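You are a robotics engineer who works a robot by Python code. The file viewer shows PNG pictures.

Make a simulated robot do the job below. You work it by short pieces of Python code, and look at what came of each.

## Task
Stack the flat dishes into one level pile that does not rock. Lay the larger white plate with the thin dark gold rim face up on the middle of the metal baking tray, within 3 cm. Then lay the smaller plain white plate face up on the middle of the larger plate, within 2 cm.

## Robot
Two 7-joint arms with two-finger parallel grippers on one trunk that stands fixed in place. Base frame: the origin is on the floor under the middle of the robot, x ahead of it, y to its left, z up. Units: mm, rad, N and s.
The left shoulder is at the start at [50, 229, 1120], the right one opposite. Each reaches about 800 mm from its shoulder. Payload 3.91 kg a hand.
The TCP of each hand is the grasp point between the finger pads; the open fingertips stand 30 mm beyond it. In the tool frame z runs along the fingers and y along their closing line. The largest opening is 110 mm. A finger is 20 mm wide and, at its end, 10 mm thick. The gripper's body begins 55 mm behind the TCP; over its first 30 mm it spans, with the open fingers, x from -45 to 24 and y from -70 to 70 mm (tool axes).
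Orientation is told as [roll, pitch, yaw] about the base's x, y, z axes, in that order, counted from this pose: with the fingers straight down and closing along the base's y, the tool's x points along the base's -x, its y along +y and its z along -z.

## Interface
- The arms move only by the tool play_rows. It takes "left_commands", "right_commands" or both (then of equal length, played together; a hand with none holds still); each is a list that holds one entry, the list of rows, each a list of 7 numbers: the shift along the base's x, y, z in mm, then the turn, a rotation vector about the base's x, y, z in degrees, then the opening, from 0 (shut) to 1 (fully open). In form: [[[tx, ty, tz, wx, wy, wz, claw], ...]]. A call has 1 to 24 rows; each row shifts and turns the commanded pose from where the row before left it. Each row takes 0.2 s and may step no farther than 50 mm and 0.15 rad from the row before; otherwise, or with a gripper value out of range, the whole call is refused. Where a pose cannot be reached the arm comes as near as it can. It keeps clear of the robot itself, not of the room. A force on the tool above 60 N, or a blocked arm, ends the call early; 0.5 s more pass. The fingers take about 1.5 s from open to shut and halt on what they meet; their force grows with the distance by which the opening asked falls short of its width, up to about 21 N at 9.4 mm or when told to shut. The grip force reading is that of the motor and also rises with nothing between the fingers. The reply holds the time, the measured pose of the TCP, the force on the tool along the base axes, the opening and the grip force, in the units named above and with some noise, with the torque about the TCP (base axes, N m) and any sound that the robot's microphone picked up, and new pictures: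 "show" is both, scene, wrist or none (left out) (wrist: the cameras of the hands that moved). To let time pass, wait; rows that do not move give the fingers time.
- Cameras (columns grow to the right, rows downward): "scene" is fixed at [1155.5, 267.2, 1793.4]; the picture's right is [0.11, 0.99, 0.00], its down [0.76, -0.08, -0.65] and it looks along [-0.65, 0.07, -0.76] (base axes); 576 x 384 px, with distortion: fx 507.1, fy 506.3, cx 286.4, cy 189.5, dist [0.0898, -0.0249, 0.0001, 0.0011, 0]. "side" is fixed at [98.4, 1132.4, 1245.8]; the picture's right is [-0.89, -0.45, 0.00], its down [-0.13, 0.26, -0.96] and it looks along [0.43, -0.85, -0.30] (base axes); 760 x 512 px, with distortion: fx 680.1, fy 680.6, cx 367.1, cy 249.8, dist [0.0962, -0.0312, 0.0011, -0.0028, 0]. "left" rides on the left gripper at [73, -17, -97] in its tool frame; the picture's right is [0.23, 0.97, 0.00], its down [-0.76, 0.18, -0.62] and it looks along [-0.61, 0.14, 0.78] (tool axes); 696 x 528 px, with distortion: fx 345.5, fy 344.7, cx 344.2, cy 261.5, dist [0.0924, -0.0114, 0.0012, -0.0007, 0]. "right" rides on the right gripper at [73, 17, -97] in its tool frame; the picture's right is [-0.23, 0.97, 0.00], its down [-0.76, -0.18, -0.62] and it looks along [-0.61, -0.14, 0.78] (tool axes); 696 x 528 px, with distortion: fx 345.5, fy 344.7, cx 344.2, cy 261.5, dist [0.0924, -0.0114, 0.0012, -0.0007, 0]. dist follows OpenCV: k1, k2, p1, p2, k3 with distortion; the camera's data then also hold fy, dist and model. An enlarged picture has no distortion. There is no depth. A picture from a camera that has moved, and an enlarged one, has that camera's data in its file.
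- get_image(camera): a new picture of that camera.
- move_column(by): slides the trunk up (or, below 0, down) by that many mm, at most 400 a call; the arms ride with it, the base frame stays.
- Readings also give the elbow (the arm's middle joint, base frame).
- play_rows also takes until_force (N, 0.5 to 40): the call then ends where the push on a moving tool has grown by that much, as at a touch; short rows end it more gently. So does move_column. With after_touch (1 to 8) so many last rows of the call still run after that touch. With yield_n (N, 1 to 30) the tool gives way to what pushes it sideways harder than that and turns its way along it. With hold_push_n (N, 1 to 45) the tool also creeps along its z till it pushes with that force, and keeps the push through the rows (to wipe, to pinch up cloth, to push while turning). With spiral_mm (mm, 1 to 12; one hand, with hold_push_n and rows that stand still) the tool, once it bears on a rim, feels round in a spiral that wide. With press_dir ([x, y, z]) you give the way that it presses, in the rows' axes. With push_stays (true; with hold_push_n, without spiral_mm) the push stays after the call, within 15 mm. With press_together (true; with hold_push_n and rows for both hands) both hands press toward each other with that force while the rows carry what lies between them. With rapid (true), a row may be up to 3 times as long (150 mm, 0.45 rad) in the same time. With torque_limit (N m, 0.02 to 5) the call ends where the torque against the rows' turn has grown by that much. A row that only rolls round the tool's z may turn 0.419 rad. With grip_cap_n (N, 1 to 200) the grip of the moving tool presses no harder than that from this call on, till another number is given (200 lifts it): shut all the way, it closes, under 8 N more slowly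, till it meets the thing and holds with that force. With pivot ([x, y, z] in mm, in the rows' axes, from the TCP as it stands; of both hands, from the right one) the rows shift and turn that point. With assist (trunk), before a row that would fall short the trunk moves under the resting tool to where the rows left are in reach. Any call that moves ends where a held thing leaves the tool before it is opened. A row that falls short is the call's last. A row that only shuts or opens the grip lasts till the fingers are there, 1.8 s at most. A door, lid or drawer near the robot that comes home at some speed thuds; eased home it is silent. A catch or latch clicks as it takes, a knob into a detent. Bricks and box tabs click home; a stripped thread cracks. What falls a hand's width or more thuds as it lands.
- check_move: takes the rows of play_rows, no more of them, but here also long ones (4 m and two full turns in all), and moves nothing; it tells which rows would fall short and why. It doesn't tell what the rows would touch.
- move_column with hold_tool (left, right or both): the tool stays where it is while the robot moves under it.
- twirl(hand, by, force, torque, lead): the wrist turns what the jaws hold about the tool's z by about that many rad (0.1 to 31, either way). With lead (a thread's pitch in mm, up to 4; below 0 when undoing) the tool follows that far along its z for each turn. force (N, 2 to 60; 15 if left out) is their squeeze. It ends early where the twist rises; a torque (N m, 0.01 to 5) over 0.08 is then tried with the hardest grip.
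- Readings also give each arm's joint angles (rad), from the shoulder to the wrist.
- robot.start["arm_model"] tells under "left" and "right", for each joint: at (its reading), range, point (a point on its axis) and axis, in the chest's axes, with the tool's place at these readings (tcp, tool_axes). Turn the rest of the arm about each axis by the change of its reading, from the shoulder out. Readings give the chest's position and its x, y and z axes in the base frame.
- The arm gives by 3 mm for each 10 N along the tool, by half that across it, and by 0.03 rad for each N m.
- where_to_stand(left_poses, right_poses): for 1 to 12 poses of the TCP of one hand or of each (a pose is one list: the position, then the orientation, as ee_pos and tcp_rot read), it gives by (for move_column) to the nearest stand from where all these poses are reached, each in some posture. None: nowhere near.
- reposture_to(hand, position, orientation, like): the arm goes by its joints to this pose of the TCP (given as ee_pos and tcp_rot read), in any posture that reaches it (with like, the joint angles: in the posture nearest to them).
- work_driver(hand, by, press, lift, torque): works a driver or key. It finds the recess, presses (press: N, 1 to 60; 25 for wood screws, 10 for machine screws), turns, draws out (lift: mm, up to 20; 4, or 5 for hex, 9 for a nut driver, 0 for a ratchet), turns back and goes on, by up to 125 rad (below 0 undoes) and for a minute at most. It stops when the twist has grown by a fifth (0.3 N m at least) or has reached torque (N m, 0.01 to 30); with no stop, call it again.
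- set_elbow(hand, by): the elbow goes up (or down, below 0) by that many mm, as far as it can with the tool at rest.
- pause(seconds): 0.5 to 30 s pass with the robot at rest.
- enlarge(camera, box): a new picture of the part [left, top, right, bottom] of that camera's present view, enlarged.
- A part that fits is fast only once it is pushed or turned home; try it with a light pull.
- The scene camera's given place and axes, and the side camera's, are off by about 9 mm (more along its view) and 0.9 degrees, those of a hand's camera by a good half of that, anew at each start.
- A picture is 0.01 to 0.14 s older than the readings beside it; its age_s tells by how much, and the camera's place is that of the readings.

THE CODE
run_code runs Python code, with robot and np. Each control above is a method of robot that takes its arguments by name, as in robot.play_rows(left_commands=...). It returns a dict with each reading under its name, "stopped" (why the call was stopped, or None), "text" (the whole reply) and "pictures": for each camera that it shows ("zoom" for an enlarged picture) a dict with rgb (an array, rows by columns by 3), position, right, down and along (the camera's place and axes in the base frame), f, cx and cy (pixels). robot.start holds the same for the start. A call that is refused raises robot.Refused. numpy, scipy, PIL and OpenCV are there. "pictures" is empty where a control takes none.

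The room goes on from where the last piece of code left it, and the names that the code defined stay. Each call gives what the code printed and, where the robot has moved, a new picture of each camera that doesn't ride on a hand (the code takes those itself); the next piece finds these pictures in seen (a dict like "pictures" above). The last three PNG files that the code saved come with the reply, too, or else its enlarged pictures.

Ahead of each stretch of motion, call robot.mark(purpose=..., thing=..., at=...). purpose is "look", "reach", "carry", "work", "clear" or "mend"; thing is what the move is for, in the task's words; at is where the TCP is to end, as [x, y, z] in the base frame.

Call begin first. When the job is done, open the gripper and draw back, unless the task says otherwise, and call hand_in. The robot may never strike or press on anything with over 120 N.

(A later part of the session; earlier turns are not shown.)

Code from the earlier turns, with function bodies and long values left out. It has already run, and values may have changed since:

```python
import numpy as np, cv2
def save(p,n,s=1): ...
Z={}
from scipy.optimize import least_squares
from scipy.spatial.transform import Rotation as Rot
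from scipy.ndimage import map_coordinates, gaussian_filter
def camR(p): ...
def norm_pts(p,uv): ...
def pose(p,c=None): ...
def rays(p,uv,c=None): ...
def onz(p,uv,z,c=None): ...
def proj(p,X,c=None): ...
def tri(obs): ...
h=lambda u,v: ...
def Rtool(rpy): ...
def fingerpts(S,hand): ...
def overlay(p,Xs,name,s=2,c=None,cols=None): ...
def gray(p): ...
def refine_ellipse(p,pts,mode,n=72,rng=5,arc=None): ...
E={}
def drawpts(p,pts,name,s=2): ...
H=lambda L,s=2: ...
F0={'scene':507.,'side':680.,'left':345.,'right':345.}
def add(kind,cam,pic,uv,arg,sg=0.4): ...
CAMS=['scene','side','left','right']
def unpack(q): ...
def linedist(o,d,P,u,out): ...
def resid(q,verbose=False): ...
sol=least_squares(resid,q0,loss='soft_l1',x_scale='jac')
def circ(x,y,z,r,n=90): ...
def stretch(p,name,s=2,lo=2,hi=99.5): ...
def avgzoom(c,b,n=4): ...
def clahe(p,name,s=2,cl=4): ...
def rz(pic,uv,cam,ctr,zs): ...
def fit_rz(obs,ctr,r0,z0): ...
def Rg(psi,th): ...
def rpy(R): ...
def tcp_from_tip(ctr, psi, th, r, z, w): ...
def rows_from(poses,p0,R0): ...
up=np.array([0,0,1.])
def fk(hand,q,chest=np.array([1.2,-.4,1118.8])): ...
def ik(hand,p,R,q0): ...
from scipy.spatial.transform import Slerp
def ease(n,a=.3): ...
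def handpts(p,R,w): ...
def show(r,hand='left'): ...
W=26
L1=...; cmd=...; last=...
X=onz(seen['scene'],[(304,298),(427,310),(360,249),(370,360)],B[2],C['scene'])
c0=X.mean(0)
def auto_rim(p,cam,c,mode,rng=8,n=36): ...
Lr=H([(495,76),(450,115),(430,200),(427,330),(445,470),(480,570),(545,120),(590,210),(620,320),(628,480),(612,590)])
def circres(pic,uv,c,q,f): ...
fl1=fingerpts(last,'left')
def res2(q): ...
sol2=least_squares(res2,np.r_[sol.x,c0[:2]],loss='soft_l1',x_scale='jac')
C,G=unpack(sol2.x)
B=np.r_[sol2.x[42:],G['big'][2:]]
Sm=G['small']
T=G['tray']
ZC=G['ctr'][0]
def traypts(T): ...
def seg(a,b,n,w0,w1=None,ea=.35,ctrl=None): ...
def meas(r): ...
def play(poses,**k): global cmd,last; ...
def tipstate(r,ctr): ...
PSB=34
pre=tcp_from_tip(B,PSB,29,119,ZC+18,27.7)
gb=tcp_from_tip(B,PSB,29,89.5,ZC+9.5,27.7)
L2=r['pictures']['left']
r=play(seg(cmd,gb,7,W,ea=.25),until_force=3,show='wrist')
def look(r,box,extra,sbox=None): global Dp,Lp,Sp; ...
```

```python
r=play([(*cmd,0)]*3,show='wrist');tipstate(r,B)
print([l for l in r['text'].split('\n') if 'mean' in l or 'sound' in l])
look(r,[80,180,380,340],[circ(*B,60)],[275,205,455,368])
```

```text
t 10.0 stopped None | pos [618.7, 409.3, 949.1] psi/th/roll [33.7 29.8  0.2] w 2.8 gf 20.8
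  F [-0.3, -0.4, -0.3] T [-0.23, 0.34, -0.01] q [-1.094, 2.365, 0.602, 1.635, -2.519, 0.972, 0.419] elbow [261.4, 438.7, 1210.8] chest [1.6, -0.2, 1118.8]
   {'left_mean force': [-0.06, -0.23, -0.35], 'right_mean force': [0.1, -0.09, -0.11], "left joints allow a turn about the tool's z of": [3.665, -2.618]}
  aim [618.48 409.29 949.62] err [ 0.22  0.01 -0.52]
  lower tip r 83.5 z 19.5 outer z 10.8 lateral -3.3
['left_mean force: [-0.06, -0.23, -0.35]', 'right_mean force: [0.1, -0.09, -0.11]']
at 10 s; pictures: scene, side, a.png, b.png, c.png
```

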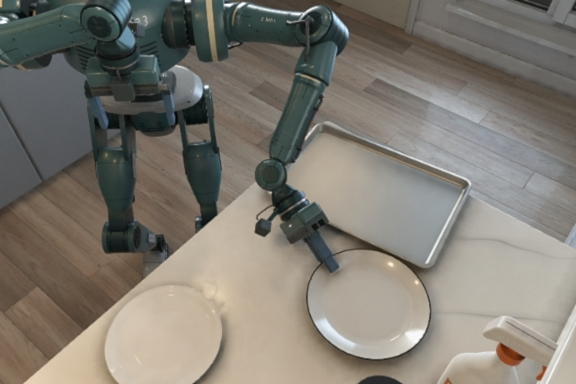

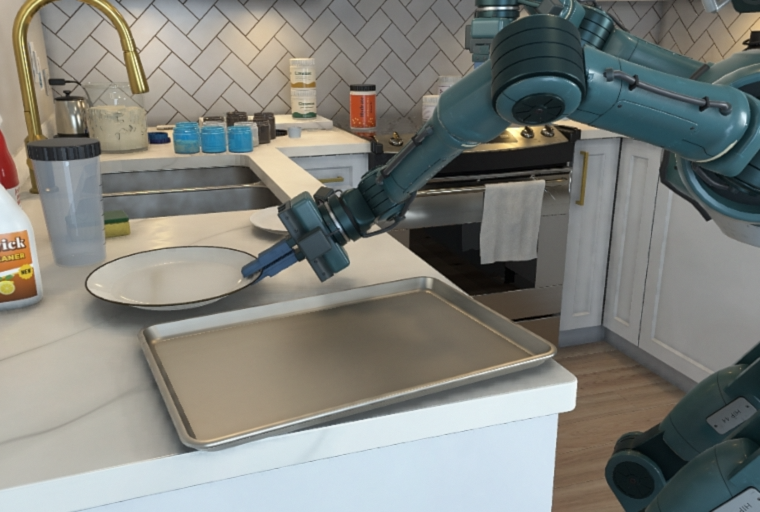

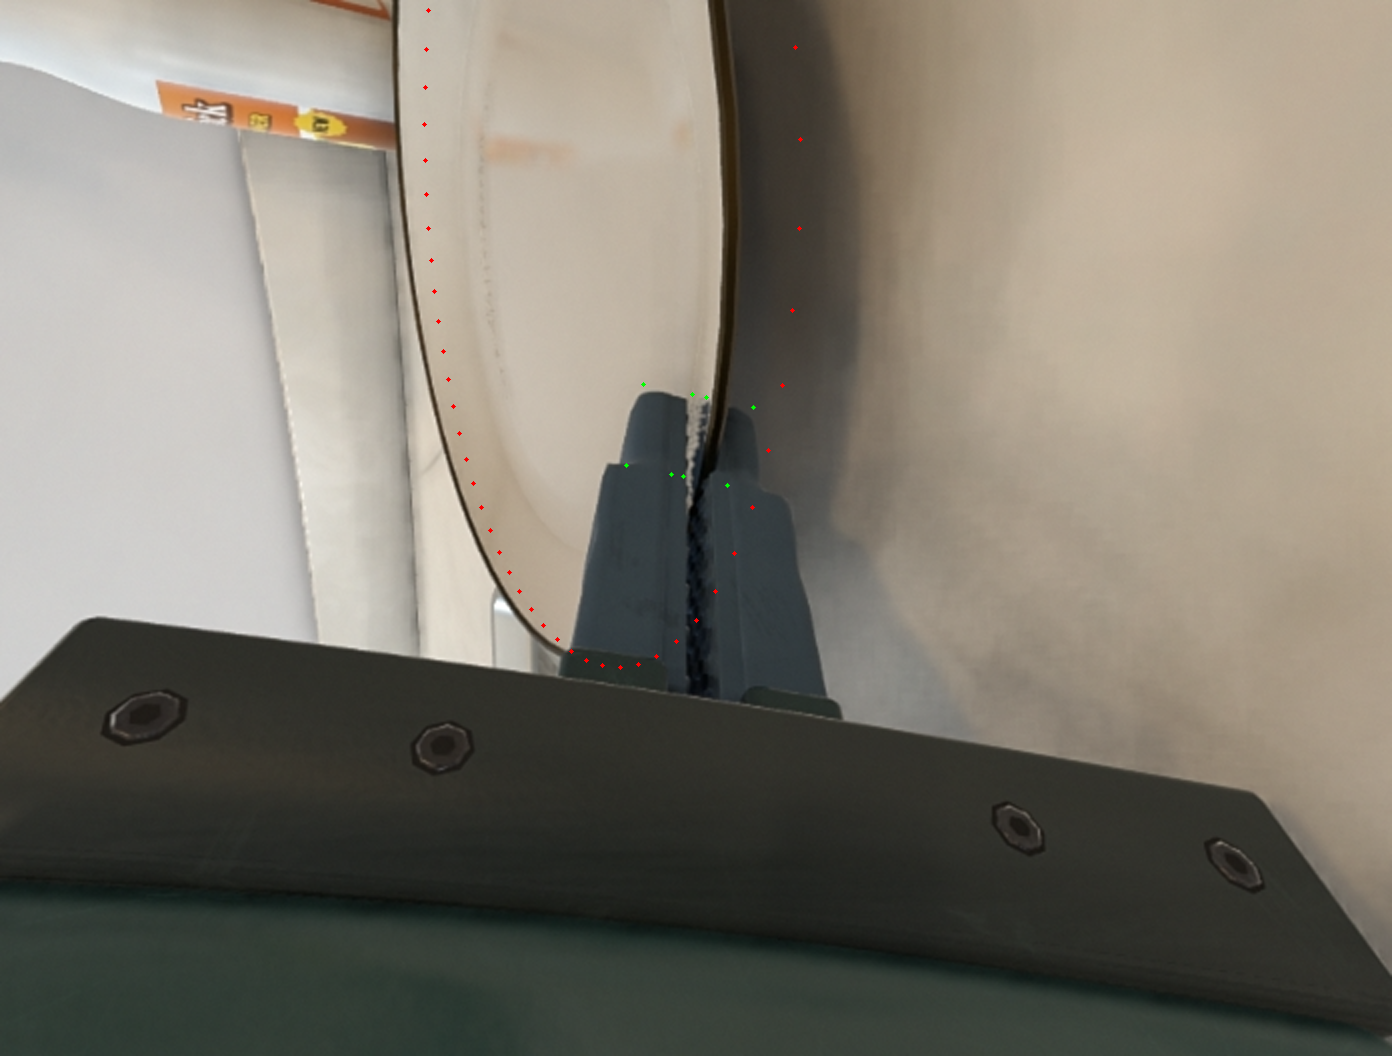

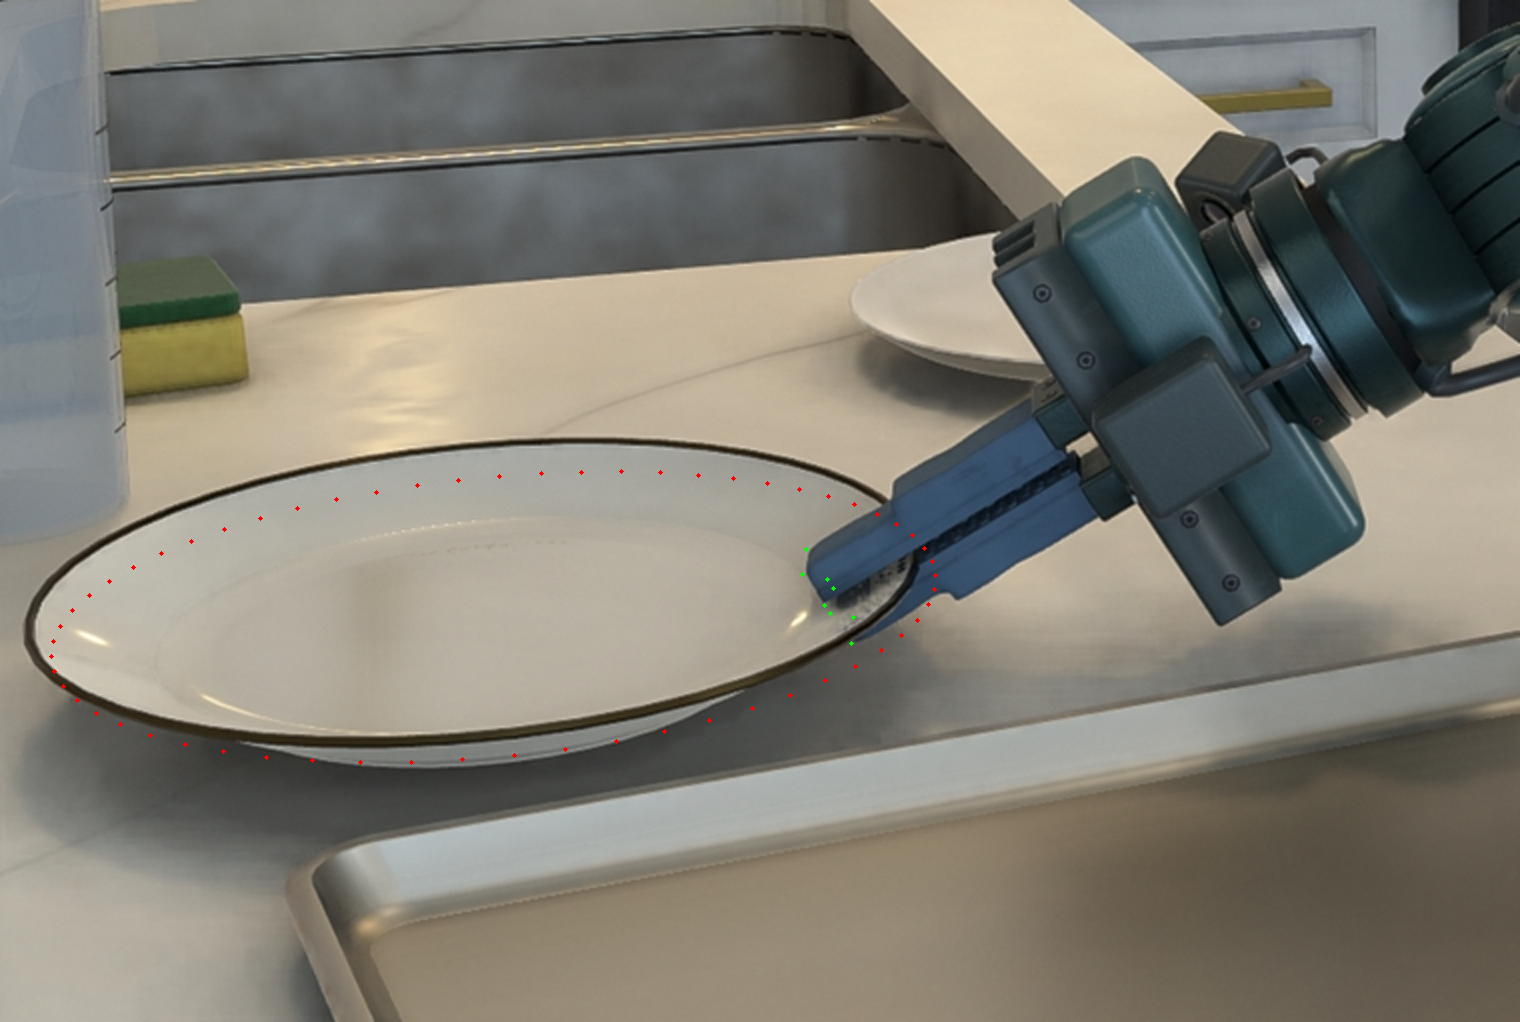

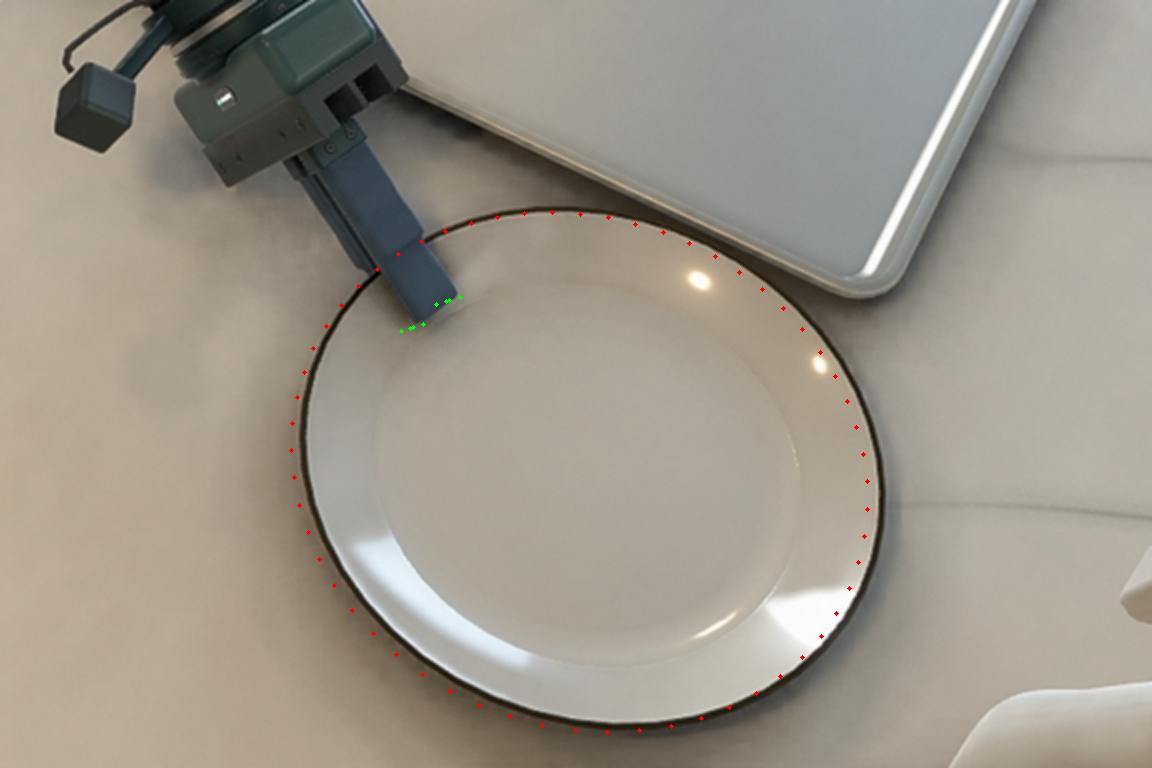

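```python
def circ3(c,n,R,N=60):
    n=n/np.linalg.norm(n);a=np.cross([0,1,0],n);a/=np.linalg.norm(a);b=np.cross(n,a);t=np.linspace(0,2*np.pi,N,endpoint=False)[:,None]
    return c+R*(a*np.cos(t)+b*np.sin(t))
def circres3(pic,uv,cam,c,n,R):
    o,d=rays(pic,uv,C[cam]);n=n/np.linalg.norm(n);t=((c-o)@n)/(d@n);X=o+d*t[:,None];v=X-c;rr=np.linalg.norm(v,axis=1);v/=rr[:,None]
    u=np.cross(n,v);m=np.cross(d,u);m/=np.linalg.norm(m,axis=1)[:,None]
    return (rr-R)*np.abs((m*v).sum(1))/t*F0[cam]
def snap(pic,cam,X,mode,rng):
    uv=proj(pic,X,C[cam]);tg=np.roll(uv,-1,0)-np.roll(uv,1,0);nn=np.c_[tg[:,1],-tg[:,0]];nn/=np.linalg.norm(nn,axis=1)[:,None]
    rgb=np.asarray(pic['rgb']).astype(float);g=gaussian_filter(rgb.mean(2),.8);blue=gaussian_filter(rgb[...,2]-rgb[...,0],1);out=[]
    s=np.arange(-rng,rng+.01,.25)
    for q,n_ in zip(uv,nn):
        Q=q+s[:,None]*n_
        if Q.min()<1 or Q[:,0].max()>g.shape[1]-2 or Q[:,1].max()>g.shape[0]-2: continue
        v=map_coordinates(g,[Q[:,1],Q[:,0]],order=1);bl=map_coordinates(blue,[Q[:,1],Q[:,0]],order=1)
        if ((bl>10)&(v<110)).any(): continue
        out.append(Q[np.argmin(v) if mode=='dark' else np.argmax(np.abs(np.gradient(gaussian_filter(v,2))))])
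    return np.array(out)
def fitplate(views,c,R,mode,n=np.array([0,0,1.]),rngs=(14,6,3)):
    q=np.r_[c,n[:2]/n[2]]
    for rg in rngs:
        X=circ3(q[:3],np.r_[q[3:],1],R);obs=[(p,snap(p,cam,X,mode,rg),cam) for p,cam in views]
        s=least_squares(lambda q:np.concatenate([circres3(p,uv,cam,q[:3],np.r_[q[3:],1],R) for p,uv,cam in obs]),q,loss='cauchy',f_scale=.5,x_scale=[1,1,1,.01,.01]);q=s.x
    n=np.r_[q[3:],1];n/=np.linalg.norm(n);print('  plate',q[:3],'rim above counter',(q[2]-ZC).round(1),'tilt xy deg',np.degrees(q[3:]),'med res',np.median(np.abs(s.fun)).round(2))
    return q[:3],n
cb,nb=fitplate([(Dp,'side'),(Sp,'scene')],B[:3]+[5,4,8],B[3],'dark')
pm,Rm=meas(last);print('in hand',Rm.T@(cb-pm),Rm.T@nb)
cH,nH=cmd[1].T@(cb-cmd[0]),cmd[1].T@nb;print('vs cmd',cH,nH)
def trayuv(X):
    x,y,z,yaw,a,b=T;ea=np.array([np.cos(yaw),np.sin(yaw),0]);eb=np.array([-np.sin(yaw),np.cos(yaw),0]);D=np.atleast_2d(X)-[x,y,z];return D@ea,D@eb,D[:,2]
def dense_hand(p,R,w):
    L=[[x,w/2+t,z] for x in(-10,10) for z in np.arange(-55,30.1,2.5) for t in [10 if z>5 else 15]]
    L+=[[x,y,-55] for x in(-24,0,24) for y in np.arange(10,57.1,2)]+[[x,58,z] for x in(-25,0,25) for z in np.arange(-105,-54,2.5)]
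    return p+np.array(L,float)@R.T
def trayclear(p,R,w):
    u,v,z=trayuv(dense_hand(p,R,w));d=np.maximum(np.abs(u)-T[4],np.abs(v)-T[5])
    return (np.hypot(d,np.maximum(z,0))-3).min().round(1)
for psi in (-15,-10,-5,0,5,10):
    print(psi,[(th,w,trayclear(*tcp_from_tip(T,psi,th,91,ZC+1.5+1+10*np.cos(np.radians(th)),w),w)) for th in (29,32) for w in (20,28,36)])
```

```text
plate [711.3  473.93 945.25] rim above counter 31.8 tilt xy deg [-0.83  0.85] med res 0.09
in hand [ -2.17 -52.84  99.85] [-0.02 -0.87 -0.5 ]
vs cmd [ -1.68 -51.01 101.04] [-0.02 -0.87 -0.49]
-15 [(29, 20, np.float64(1.2)), (29, 28, np.float64(1.2)), (29, 36, np.float64(1.2)), (32, 20, np.float64(3.2)), (32, 28, np.float64(3.2)), (32, 36, np.float64(3.2))]
-10 [(29, 20, np.float64(3.4)), (29, 28, np.float64(3.4)), (29, 36, np.float64(3.4)), (32, 20, np.float64(5.5)), (32, 28, np.float64(5.5)), (32, 36, np.float64(5.5))]
-5 [(29, 20, np.float64(6.2)), (29, 28, np.float64(6.2)), (29, 36, np.float64(6.2)), (32, 20, np.float64(8.5)), (32, 28, np.float64(8.5)), (32, 36, np.float64(8.5))]
0 [(29, 20, np.float64(-0.8)), (29, 28, np.float64(-0.8)), (29, 36, np.float64(-0.9)), (32, 20, np.float64(0.8)), (32, 28, np.float64(0.8)), (32, 36, np.float64(3.6))]
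5 [(29, 20, np.float64(-2.0)), (29, 28, np.float64(1.5)), (29, 36, np.float64(2.9)), (32, 20, np.float64(2.2)), (32, 28, np.float64(4.5)), (32, 36, np.float64(5.4))]
10 [(29, 20, np.float64(-3.0)), (29, 28, np.float64(-1.4)), (29, 36, np.float64(2.1)), (32, 20, np.float64(-1.0)), (32, 28, np.float64(2.5)), (32, 36, np.float64(5.9))]
at 10 s; pictures: none, as the robot has not moved
```

```python
def bez(P,s):
    P=[np.array(p,float) for p in P]
    while len(P)>1: P=[a+(b-a)*s for a,b in zip(P,P[1:])]
    return P[0]
def curve(a,b,ctrls,n,w0,w1=None,ea=.3):
    w1=w0 if w1 is None else w1
    P=[a[0],*ctrls,b[0]];tt=np.linspace(0,1,400);X=np.array([bez(P,t) for t in tt]);L=np.r_[0,np.cumsum(np.linalg.norm(np.diff(X,axis=0),axis=1))];L/=L[-1]
    sl=Slerp([0,1],Rot.from_matrix([a[1],b[1]]));out=[]
    for s in ease(n,ea):
        s=min(s,1);k=s*s*(3-2*s);out.append((bez(P,np.interp(s,L,tt)),sl(k).as_matrix(),(w0+(w1-w0)*k)/110))
    return out
PST=-6;fT=np.array([np.cos(np.radians(PST)),np.sin(np.radians(PST)),0])
Rpl=Rg(PST,31);ppl=np.r_[T[:2],0]+3*fT-Rpl@cH;ppl[2]=ZC+37.7
hov=(ppl+14*up,Rpl)
poses=curve(cmd,hov,[cmd[0]+60*up,hov[0]+50*up],20,0)
for p,R,w in poses:
    c=p+R@cH;nn=R@nH
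    pts=np.vstack([circ3(c-24*nn,nn,71),circ3(c-14*nn,nn,90),circ3(c-2*nn,nn,112)]);u,v,z=trayuv(pts);d=np.maximum(np.abs(u)-T[4],np.abs(v)-T[5])
    print(p.round(),(np.hypot(d,np.maximum(z,0))-3).min().round(),trayclear(p,R,3),end=' | ')
robot.mark(purpose='carry',thing='larger white plate with the thin dark gold rim',at=[float(v) for v in ppl])
r=play(poses,show='wrist')
cexp=cmd[0]+cmd[1]@cH
look(r,[125,190,575,490],[circ3(cexp,cmd[1]@nH,B[3]),traypts(T)],[250,105,490,275])
```

```text
[618. 409. 952.] 18.0 33.8 | [617. 410. 958.] 22.0 35.1 | [611. 413. 966.] 26.0 33.3 | [599. 418. 974.] 28.0 27.2 | [583. 425. 981.] 29.0 25.0 | [563. 434. 987.] 26.0 31.2 | [541. 445. 992.] 29.0 36.1 | [518. 455. 995.] 32.0 38.3 | [495. 465. 997.] 34.0 44.7 | [473. 476. 999.] 35.0 59.5 | [450. 486. 999.] 35.0 78.3 | [427. 497. 999.] 34.0 82.5 | [404. 507. 997.] 32.0 64.7 | [381. 517. 995.] 30.0 47.5 | [361. 527. 991.] 32.0 37.1 | [344. 534. 986.] 34.0 32.3 | [332. 540. 980.] 36.0 26.4 | [325. 543. 973.] 32.0 22.5 | [322. 544. 967.] 28.0 19.3 | [322. 544. 965.] 27.0 17.9 | t 14.8 stopped None | pos [322.1, 544.0, 966.4] psi/th/roll [-6.1 30.9  0.2] w 2.8 gf 20.8
  F [0.2, 0.3, -3.6] T [0.0, 0.38, 0.0] q [-0.717, 0.707, 1.159, 2.04, -1.6, 1.079, -2.056] elbow [-93.6, 447.8, 944.6] chest [1.4, -0.1, 1118.7]
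   {"left joints allow a turn about the tool's z of": [0.873, -5.061]}
  aim [322.13 544.43 965.16] err [-0.03 -0.43  1.24]
at 15 s; pictures: scene, side, a.png, b.png, c.png
```

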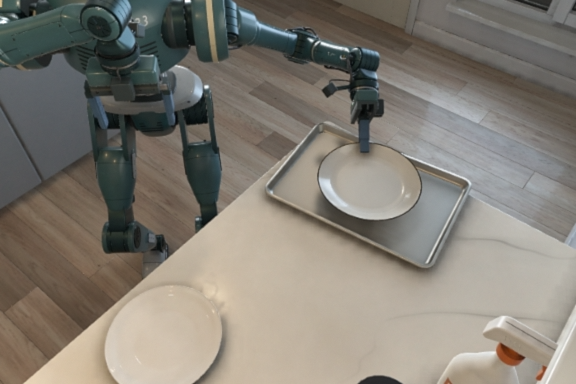

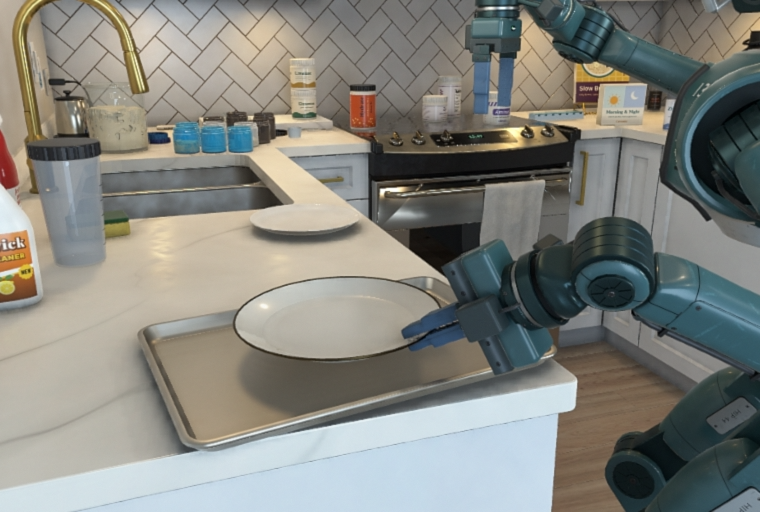

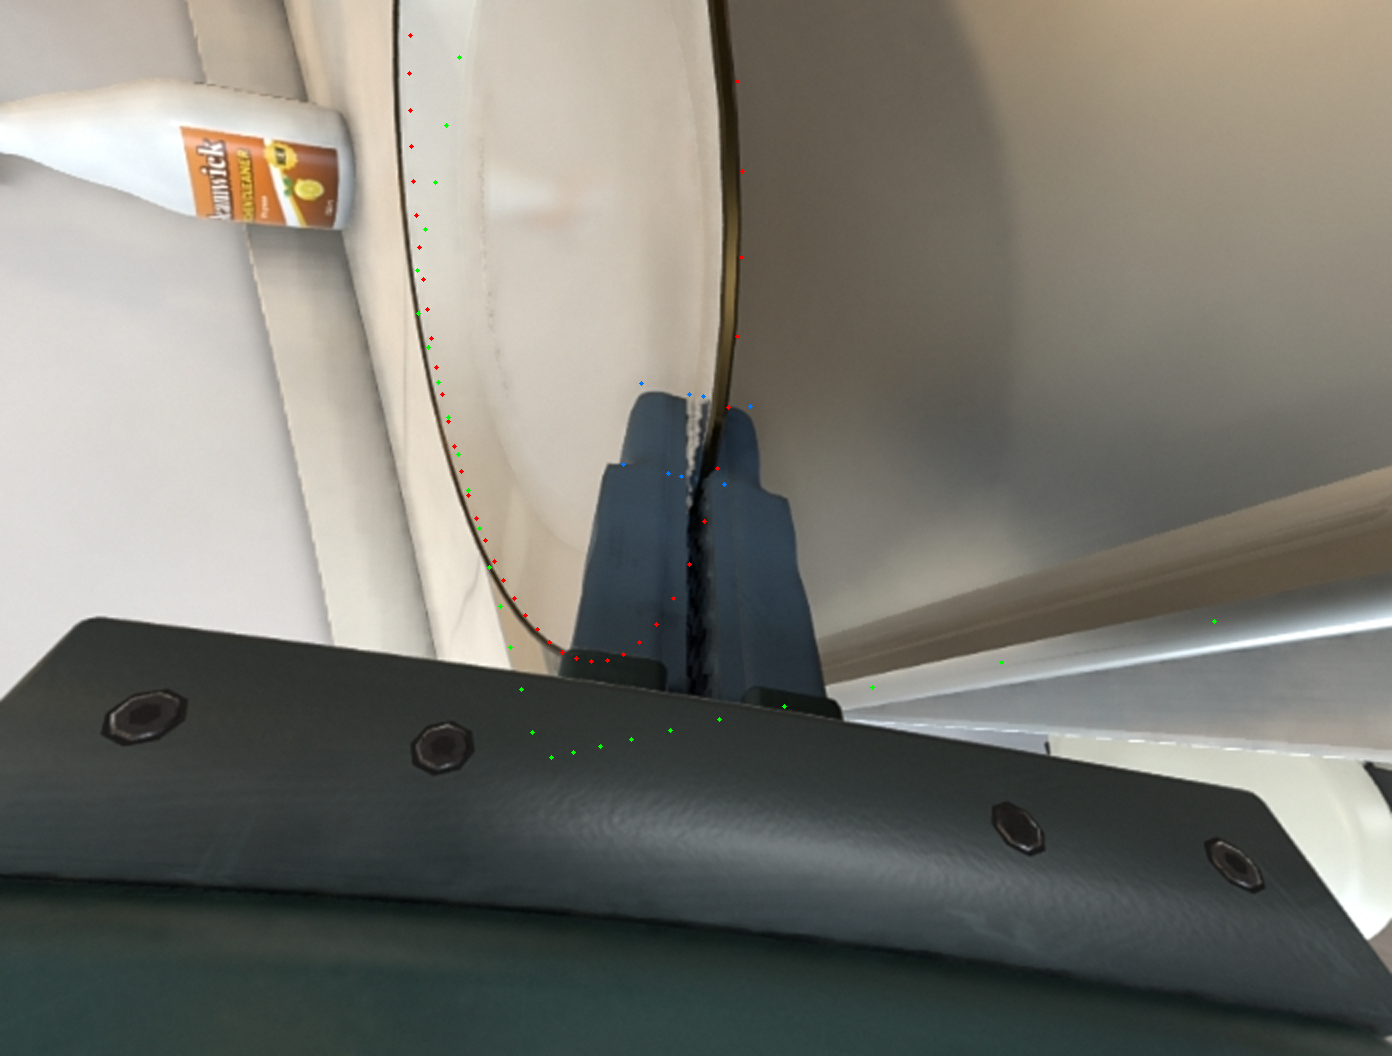

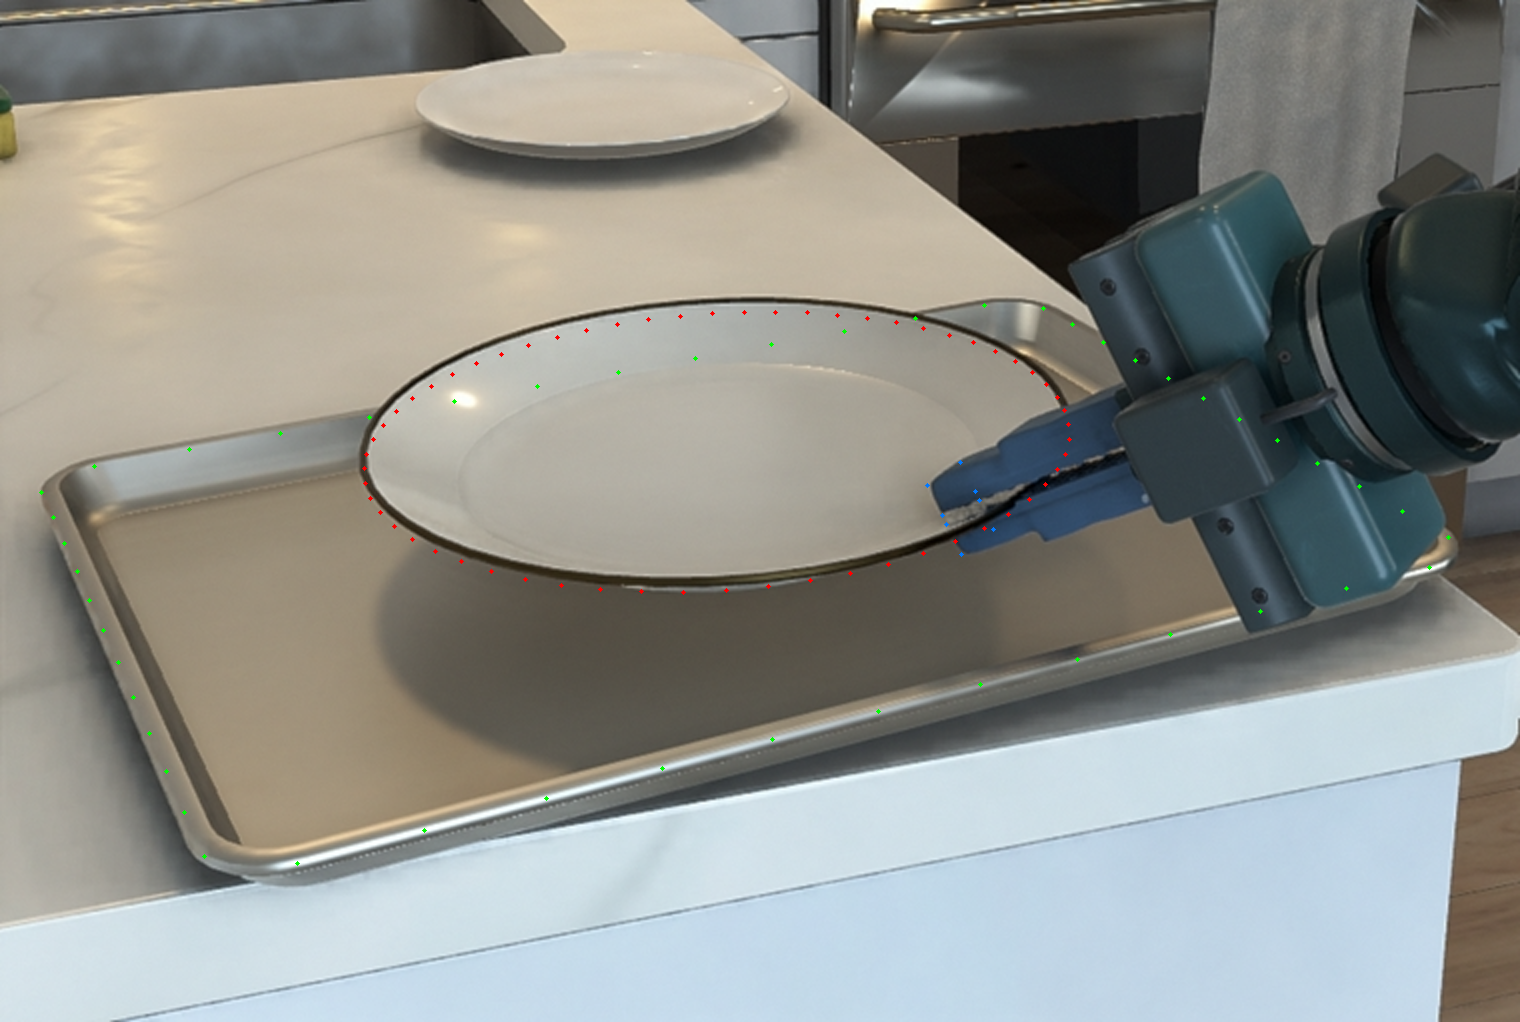

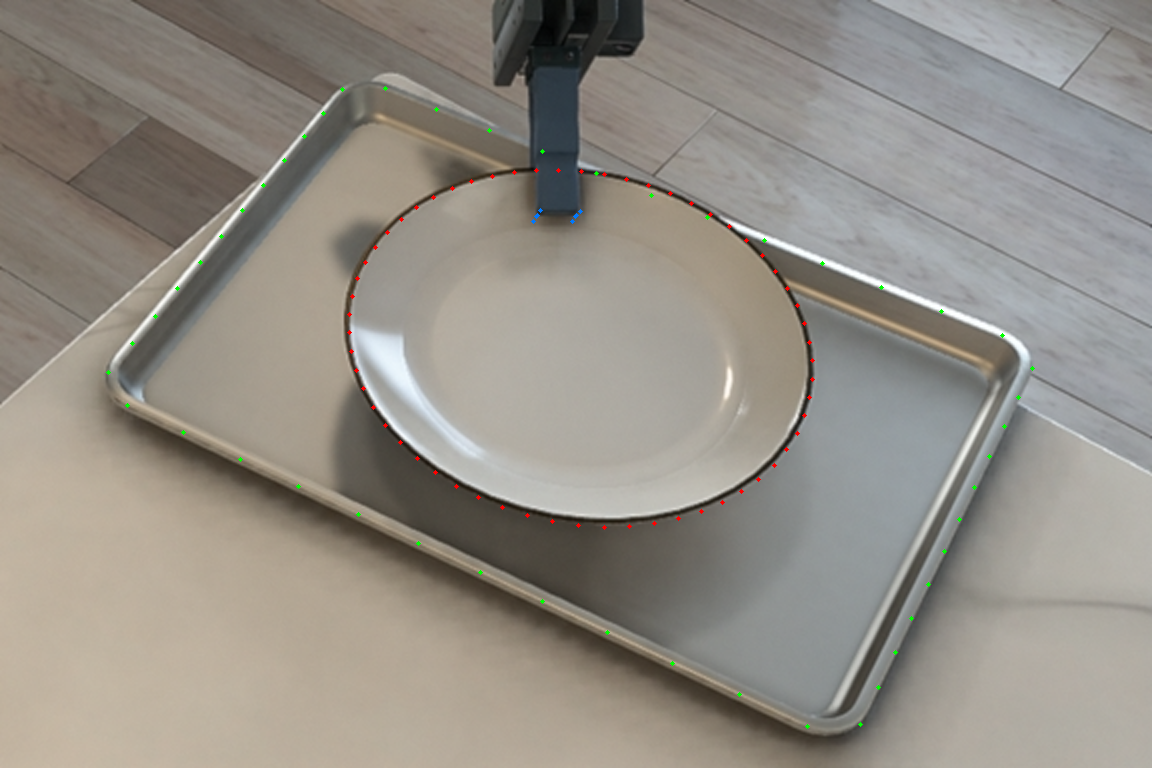

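```python
cb,nb=fitplate([(Dp,'side'),(Sp,'scene')],cexp+3*up,B[3],'dark',rngs=(8,4,3))
pm,Rm=meas(last);cH2,nH2=Rm.T@(cb-pm),Rm.T@nb;print(cH2,nH2)
tg=(ppl-3*up,Rg(PST,32))
c=tg[0]+tg[1]@cH2;nn=tg[1]@nH2;print('foot z at end',circ3(c-24*nn,nn,70.5)[:,2].min()-ZC,circ3(c-24*nn,nn,70.5)[:,2].max()-ZC,'centre off',c[:2]-T[:2],'clear',trayclear(*tg,3),trayclear(*tg,22))
r=play(seg(cmd,tg,7,0,ea=.3),until_force=2,show='wrist');tipstate(r,T)
look(r,[220,230,575,430],[traypts(T)],[250,105,490,275])
pm,Rm=meas(r);cb,nb=fitplate([(Dp,'side'),(Sp,'scene')],pm+Rm@cH2,B[3],'dark',n=Rm@nH2,rngs=(8,4,3))
print('foot',circ3(cb-24*nb,nb,70.5)[:,2].min()-ZC,circ3(cb-24*nb,nb,70.5)[:,2].max()-ZC)
```

```text
plate [435.37 532.85 959.78] rim above counter 46.3 tilt xy deg [1.   1.26] med res 0.14
[ -0.67 -52.82 101.03] [-0.02 -0.87 -0.5 ]
foot z at end -0.7823108101712251 4.732682535420622 centre off [ 3.66 -1.4 ] clear 10.3 7.5
t 17.0 stopped stopped in row 7 (left hand): the force on the tool changed by as much as was asked; the commanded pose now lies on the row's line, as far along as the tool got | pos [320.4, 542.7, 949.5] psi/th/roll [-6.1 31.3  0.1] w 2.8 gf 21.2
  F [0.1, 0.0, -2.0] T [0.05, 0.21, -0.01] q [-0.714, 0.686, 1.121, 2.03, -1.614, 1.058, -2.089] elbow [-94.2, 439.2, 940.8] chest [1.3, -0.2, 1118.6]
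   {"left joints allow a turn about the tool's z of": [0.873, -5.061], 'stopped in row 7 (left hand)': "the force on the tool changed by as much as was asked; the commanded pose now lies on the row's line, as far along as the tool got"}
  aim [322.13 544.43 948.16] err [-1.73 -1.73  1.34]
  lower tip r 86.6 z 19.3 outer z 10.7 lateral -4.7
  plate [435.63 532.52 943.29] rim above counter 29.8 tilt xy deg [1.17 1.07] med res 0.12
foot 3.8852501629345397 7.7840835334123994
at 17 s; pictures: scene, side, a.png, b.png, c.png
```

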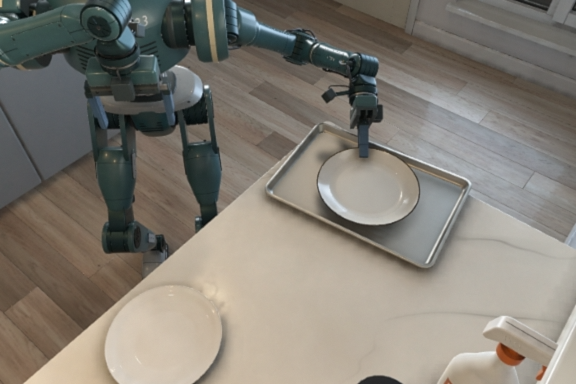

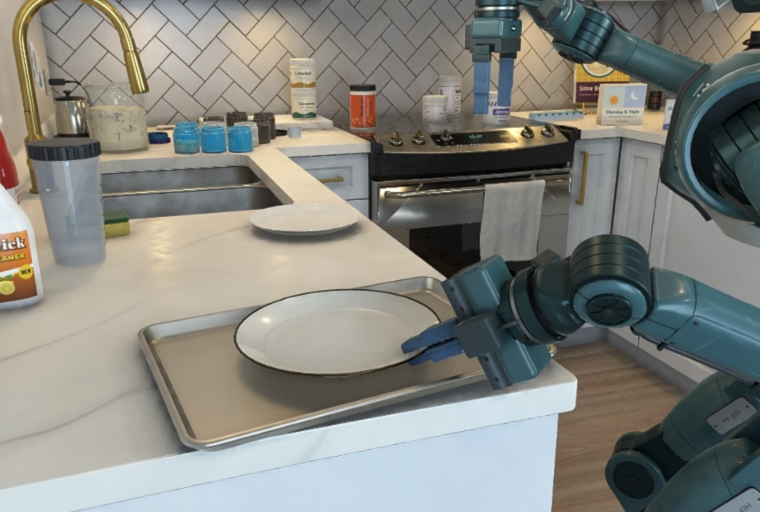

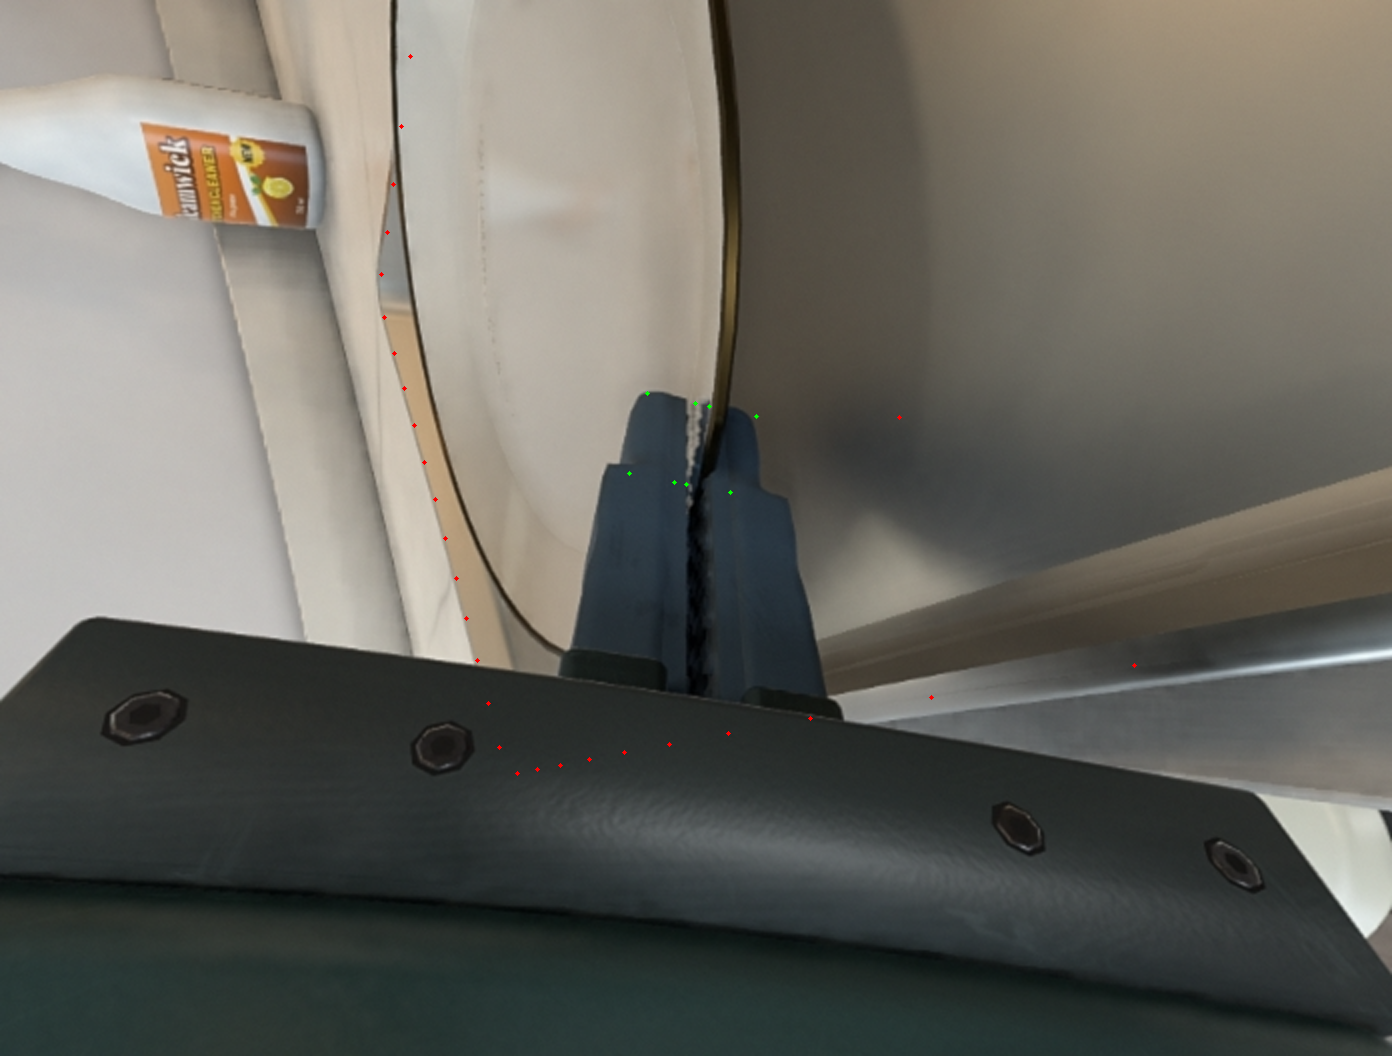

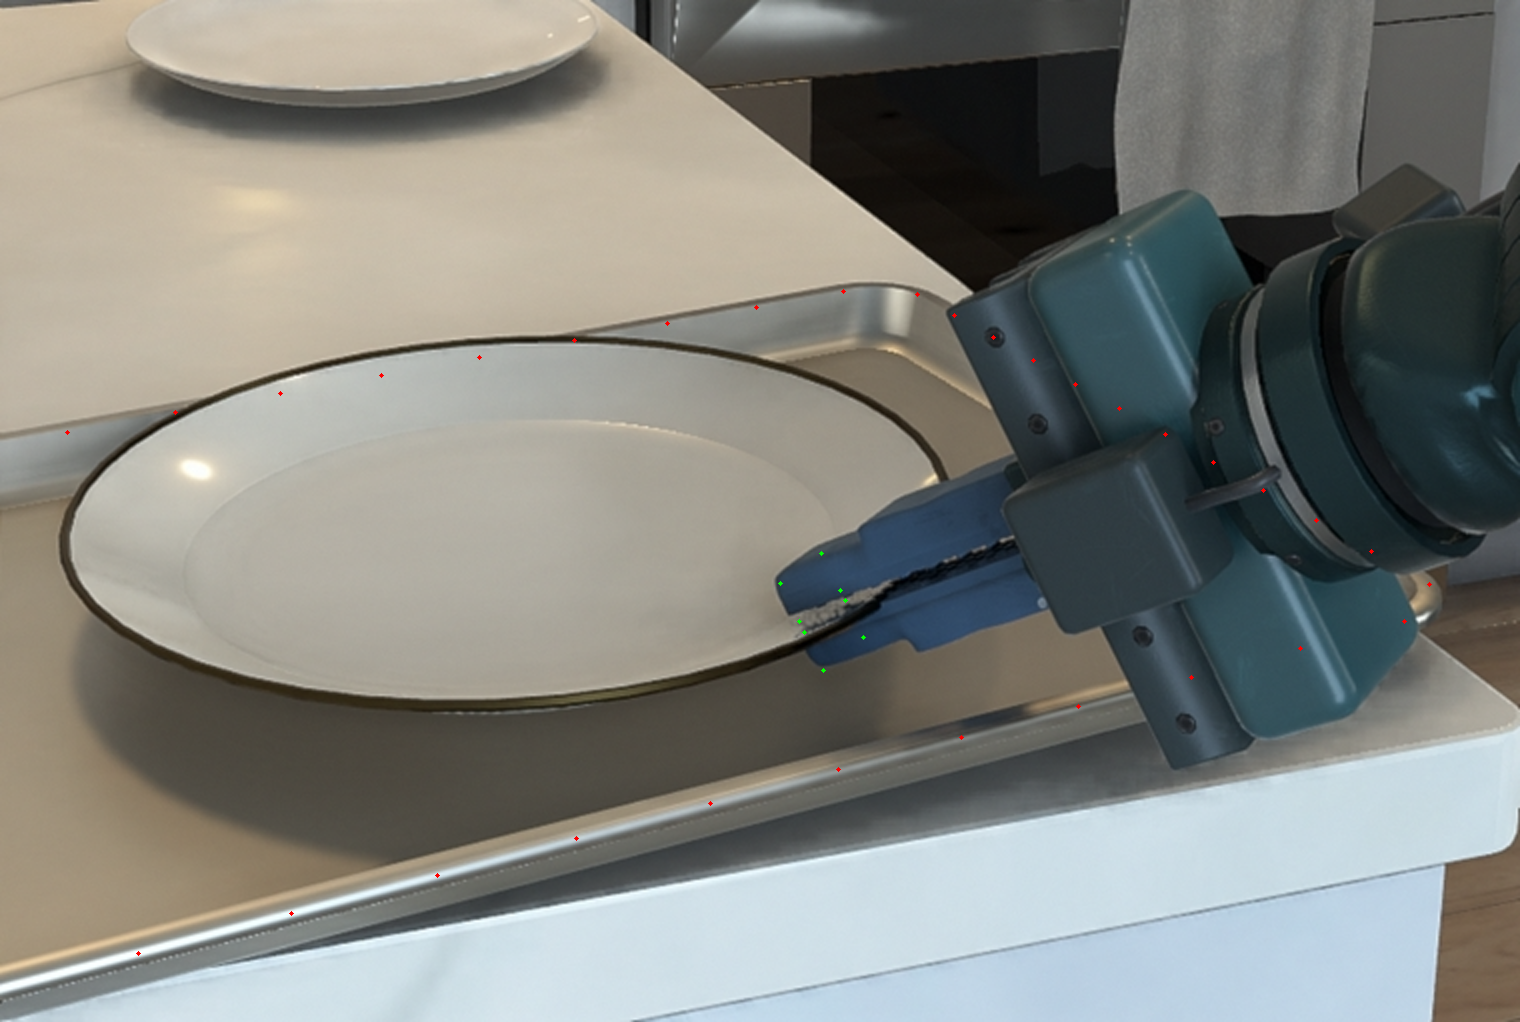

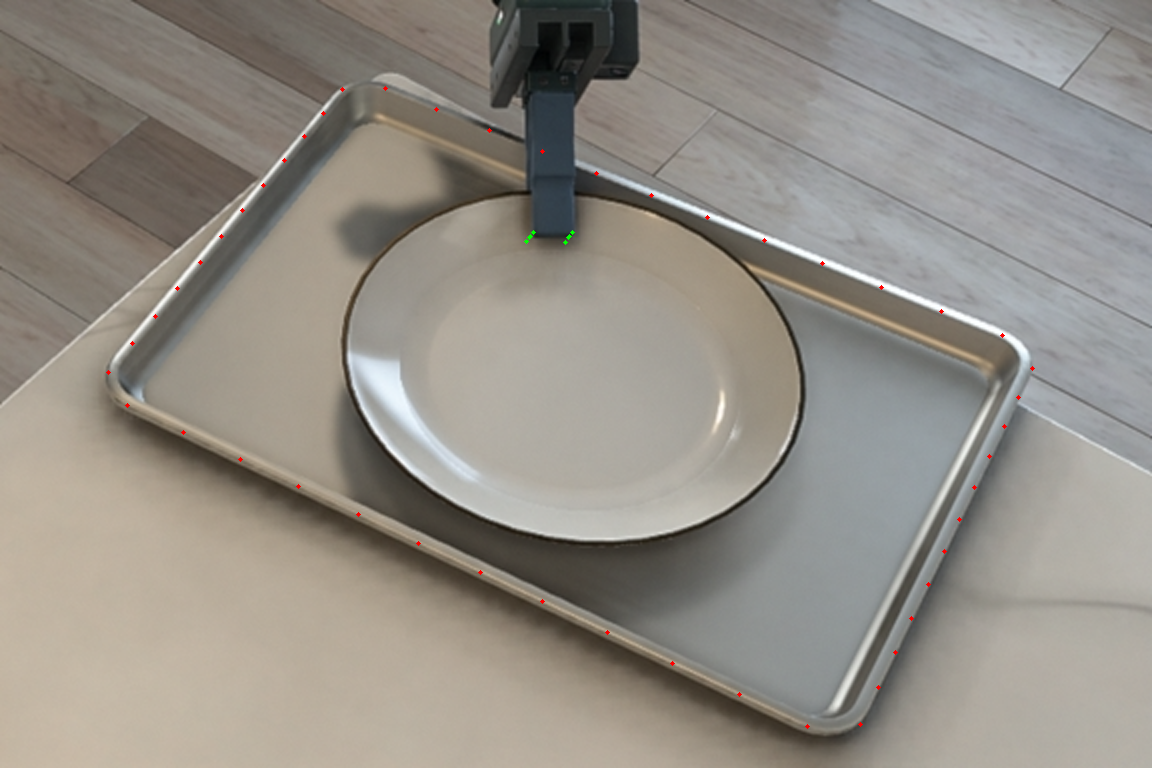

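```python
cmd=(np.array([321.5,543.8,949.0]),Rg(PST,31.9))
out1=(cmd[0]-27*fT+11*up,cmd[1]);out2=(cmd[0]-48*fT+34*up,cmd[1])
poses=[(*cmd,16/110)]+curve(cmd,out2,[cmd[0]-22*fT+8*up,cmd[0]-42*fT+14*up],8,16,ea=.35)
for p,R,w in poses:
    t=p+R@np.array([0,8,30]);print(np.linalg.norm(t[:2]-cb[:2]).round(1),(t[2]-ZC-3.9).round(1),trayclear(p,R,16),end=' | ')
robot.mark(purpose='clear',thing='larger white plate with the thin dark gold rim',at=[float(v) for v in out2[0]])
r=play(poses,show='wrist');tipstate(r,T)
look(r,[125,190,575,490],[traypts(T),circ(*Sm,40)],[250,105,490,275])
cb,nb=fitplate([(Dp,'side'),(Sp,'scene')],np.r_[T[:2],ZC+28],B[3],'dark',rngs=(12,5,3));print('off tray middle',cb[:2]-T[:2])
```

```text
93.4 9.0 10.7 | 95.4 9.7 10.5 | 101.3 11.8 9.2 | 111.2 15.6 7.3 | 121.8 20.6 6.7 | 131.4 27.3 11.3 | 138.1 35.3 14.6 | 140.8 41.0 18.9 | 141.4 43.0 20.6 | t 19.9 stopped None | pos [273.5, 547.1, 982.8] psi/th/roll [-6.  31.7  0.1] w 15.5 gf 0.0
  F [0.1, -0.3, -0.2] T [-0.02, -0.04, 0.02] q [-0.782, 0.627, 1.328, 2.077, -1.503, 1.197, -2.115] elbow [-114.6, 425.1, 944.2] chest [1.2, -0.4, 1118.7]
   {"left joints allow a turn about the tool's z of": [0.873, -5.061]}
  aim [273.76 548.82 983.  ] err [-0.26 -1.72 -0.2 ]
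  lower tip r 137.1 z 47.0 outer z 38.5 lateral -5.1
  plate [435.25 532.24 941.58] rim above counter 28.1 tilt xy deg [-0.04  0.1 ] med res 0.14
off tray middle [ 3.66 -2.38]
at 20 s; pictures: scene, side, a.png, b.png, c.png
```

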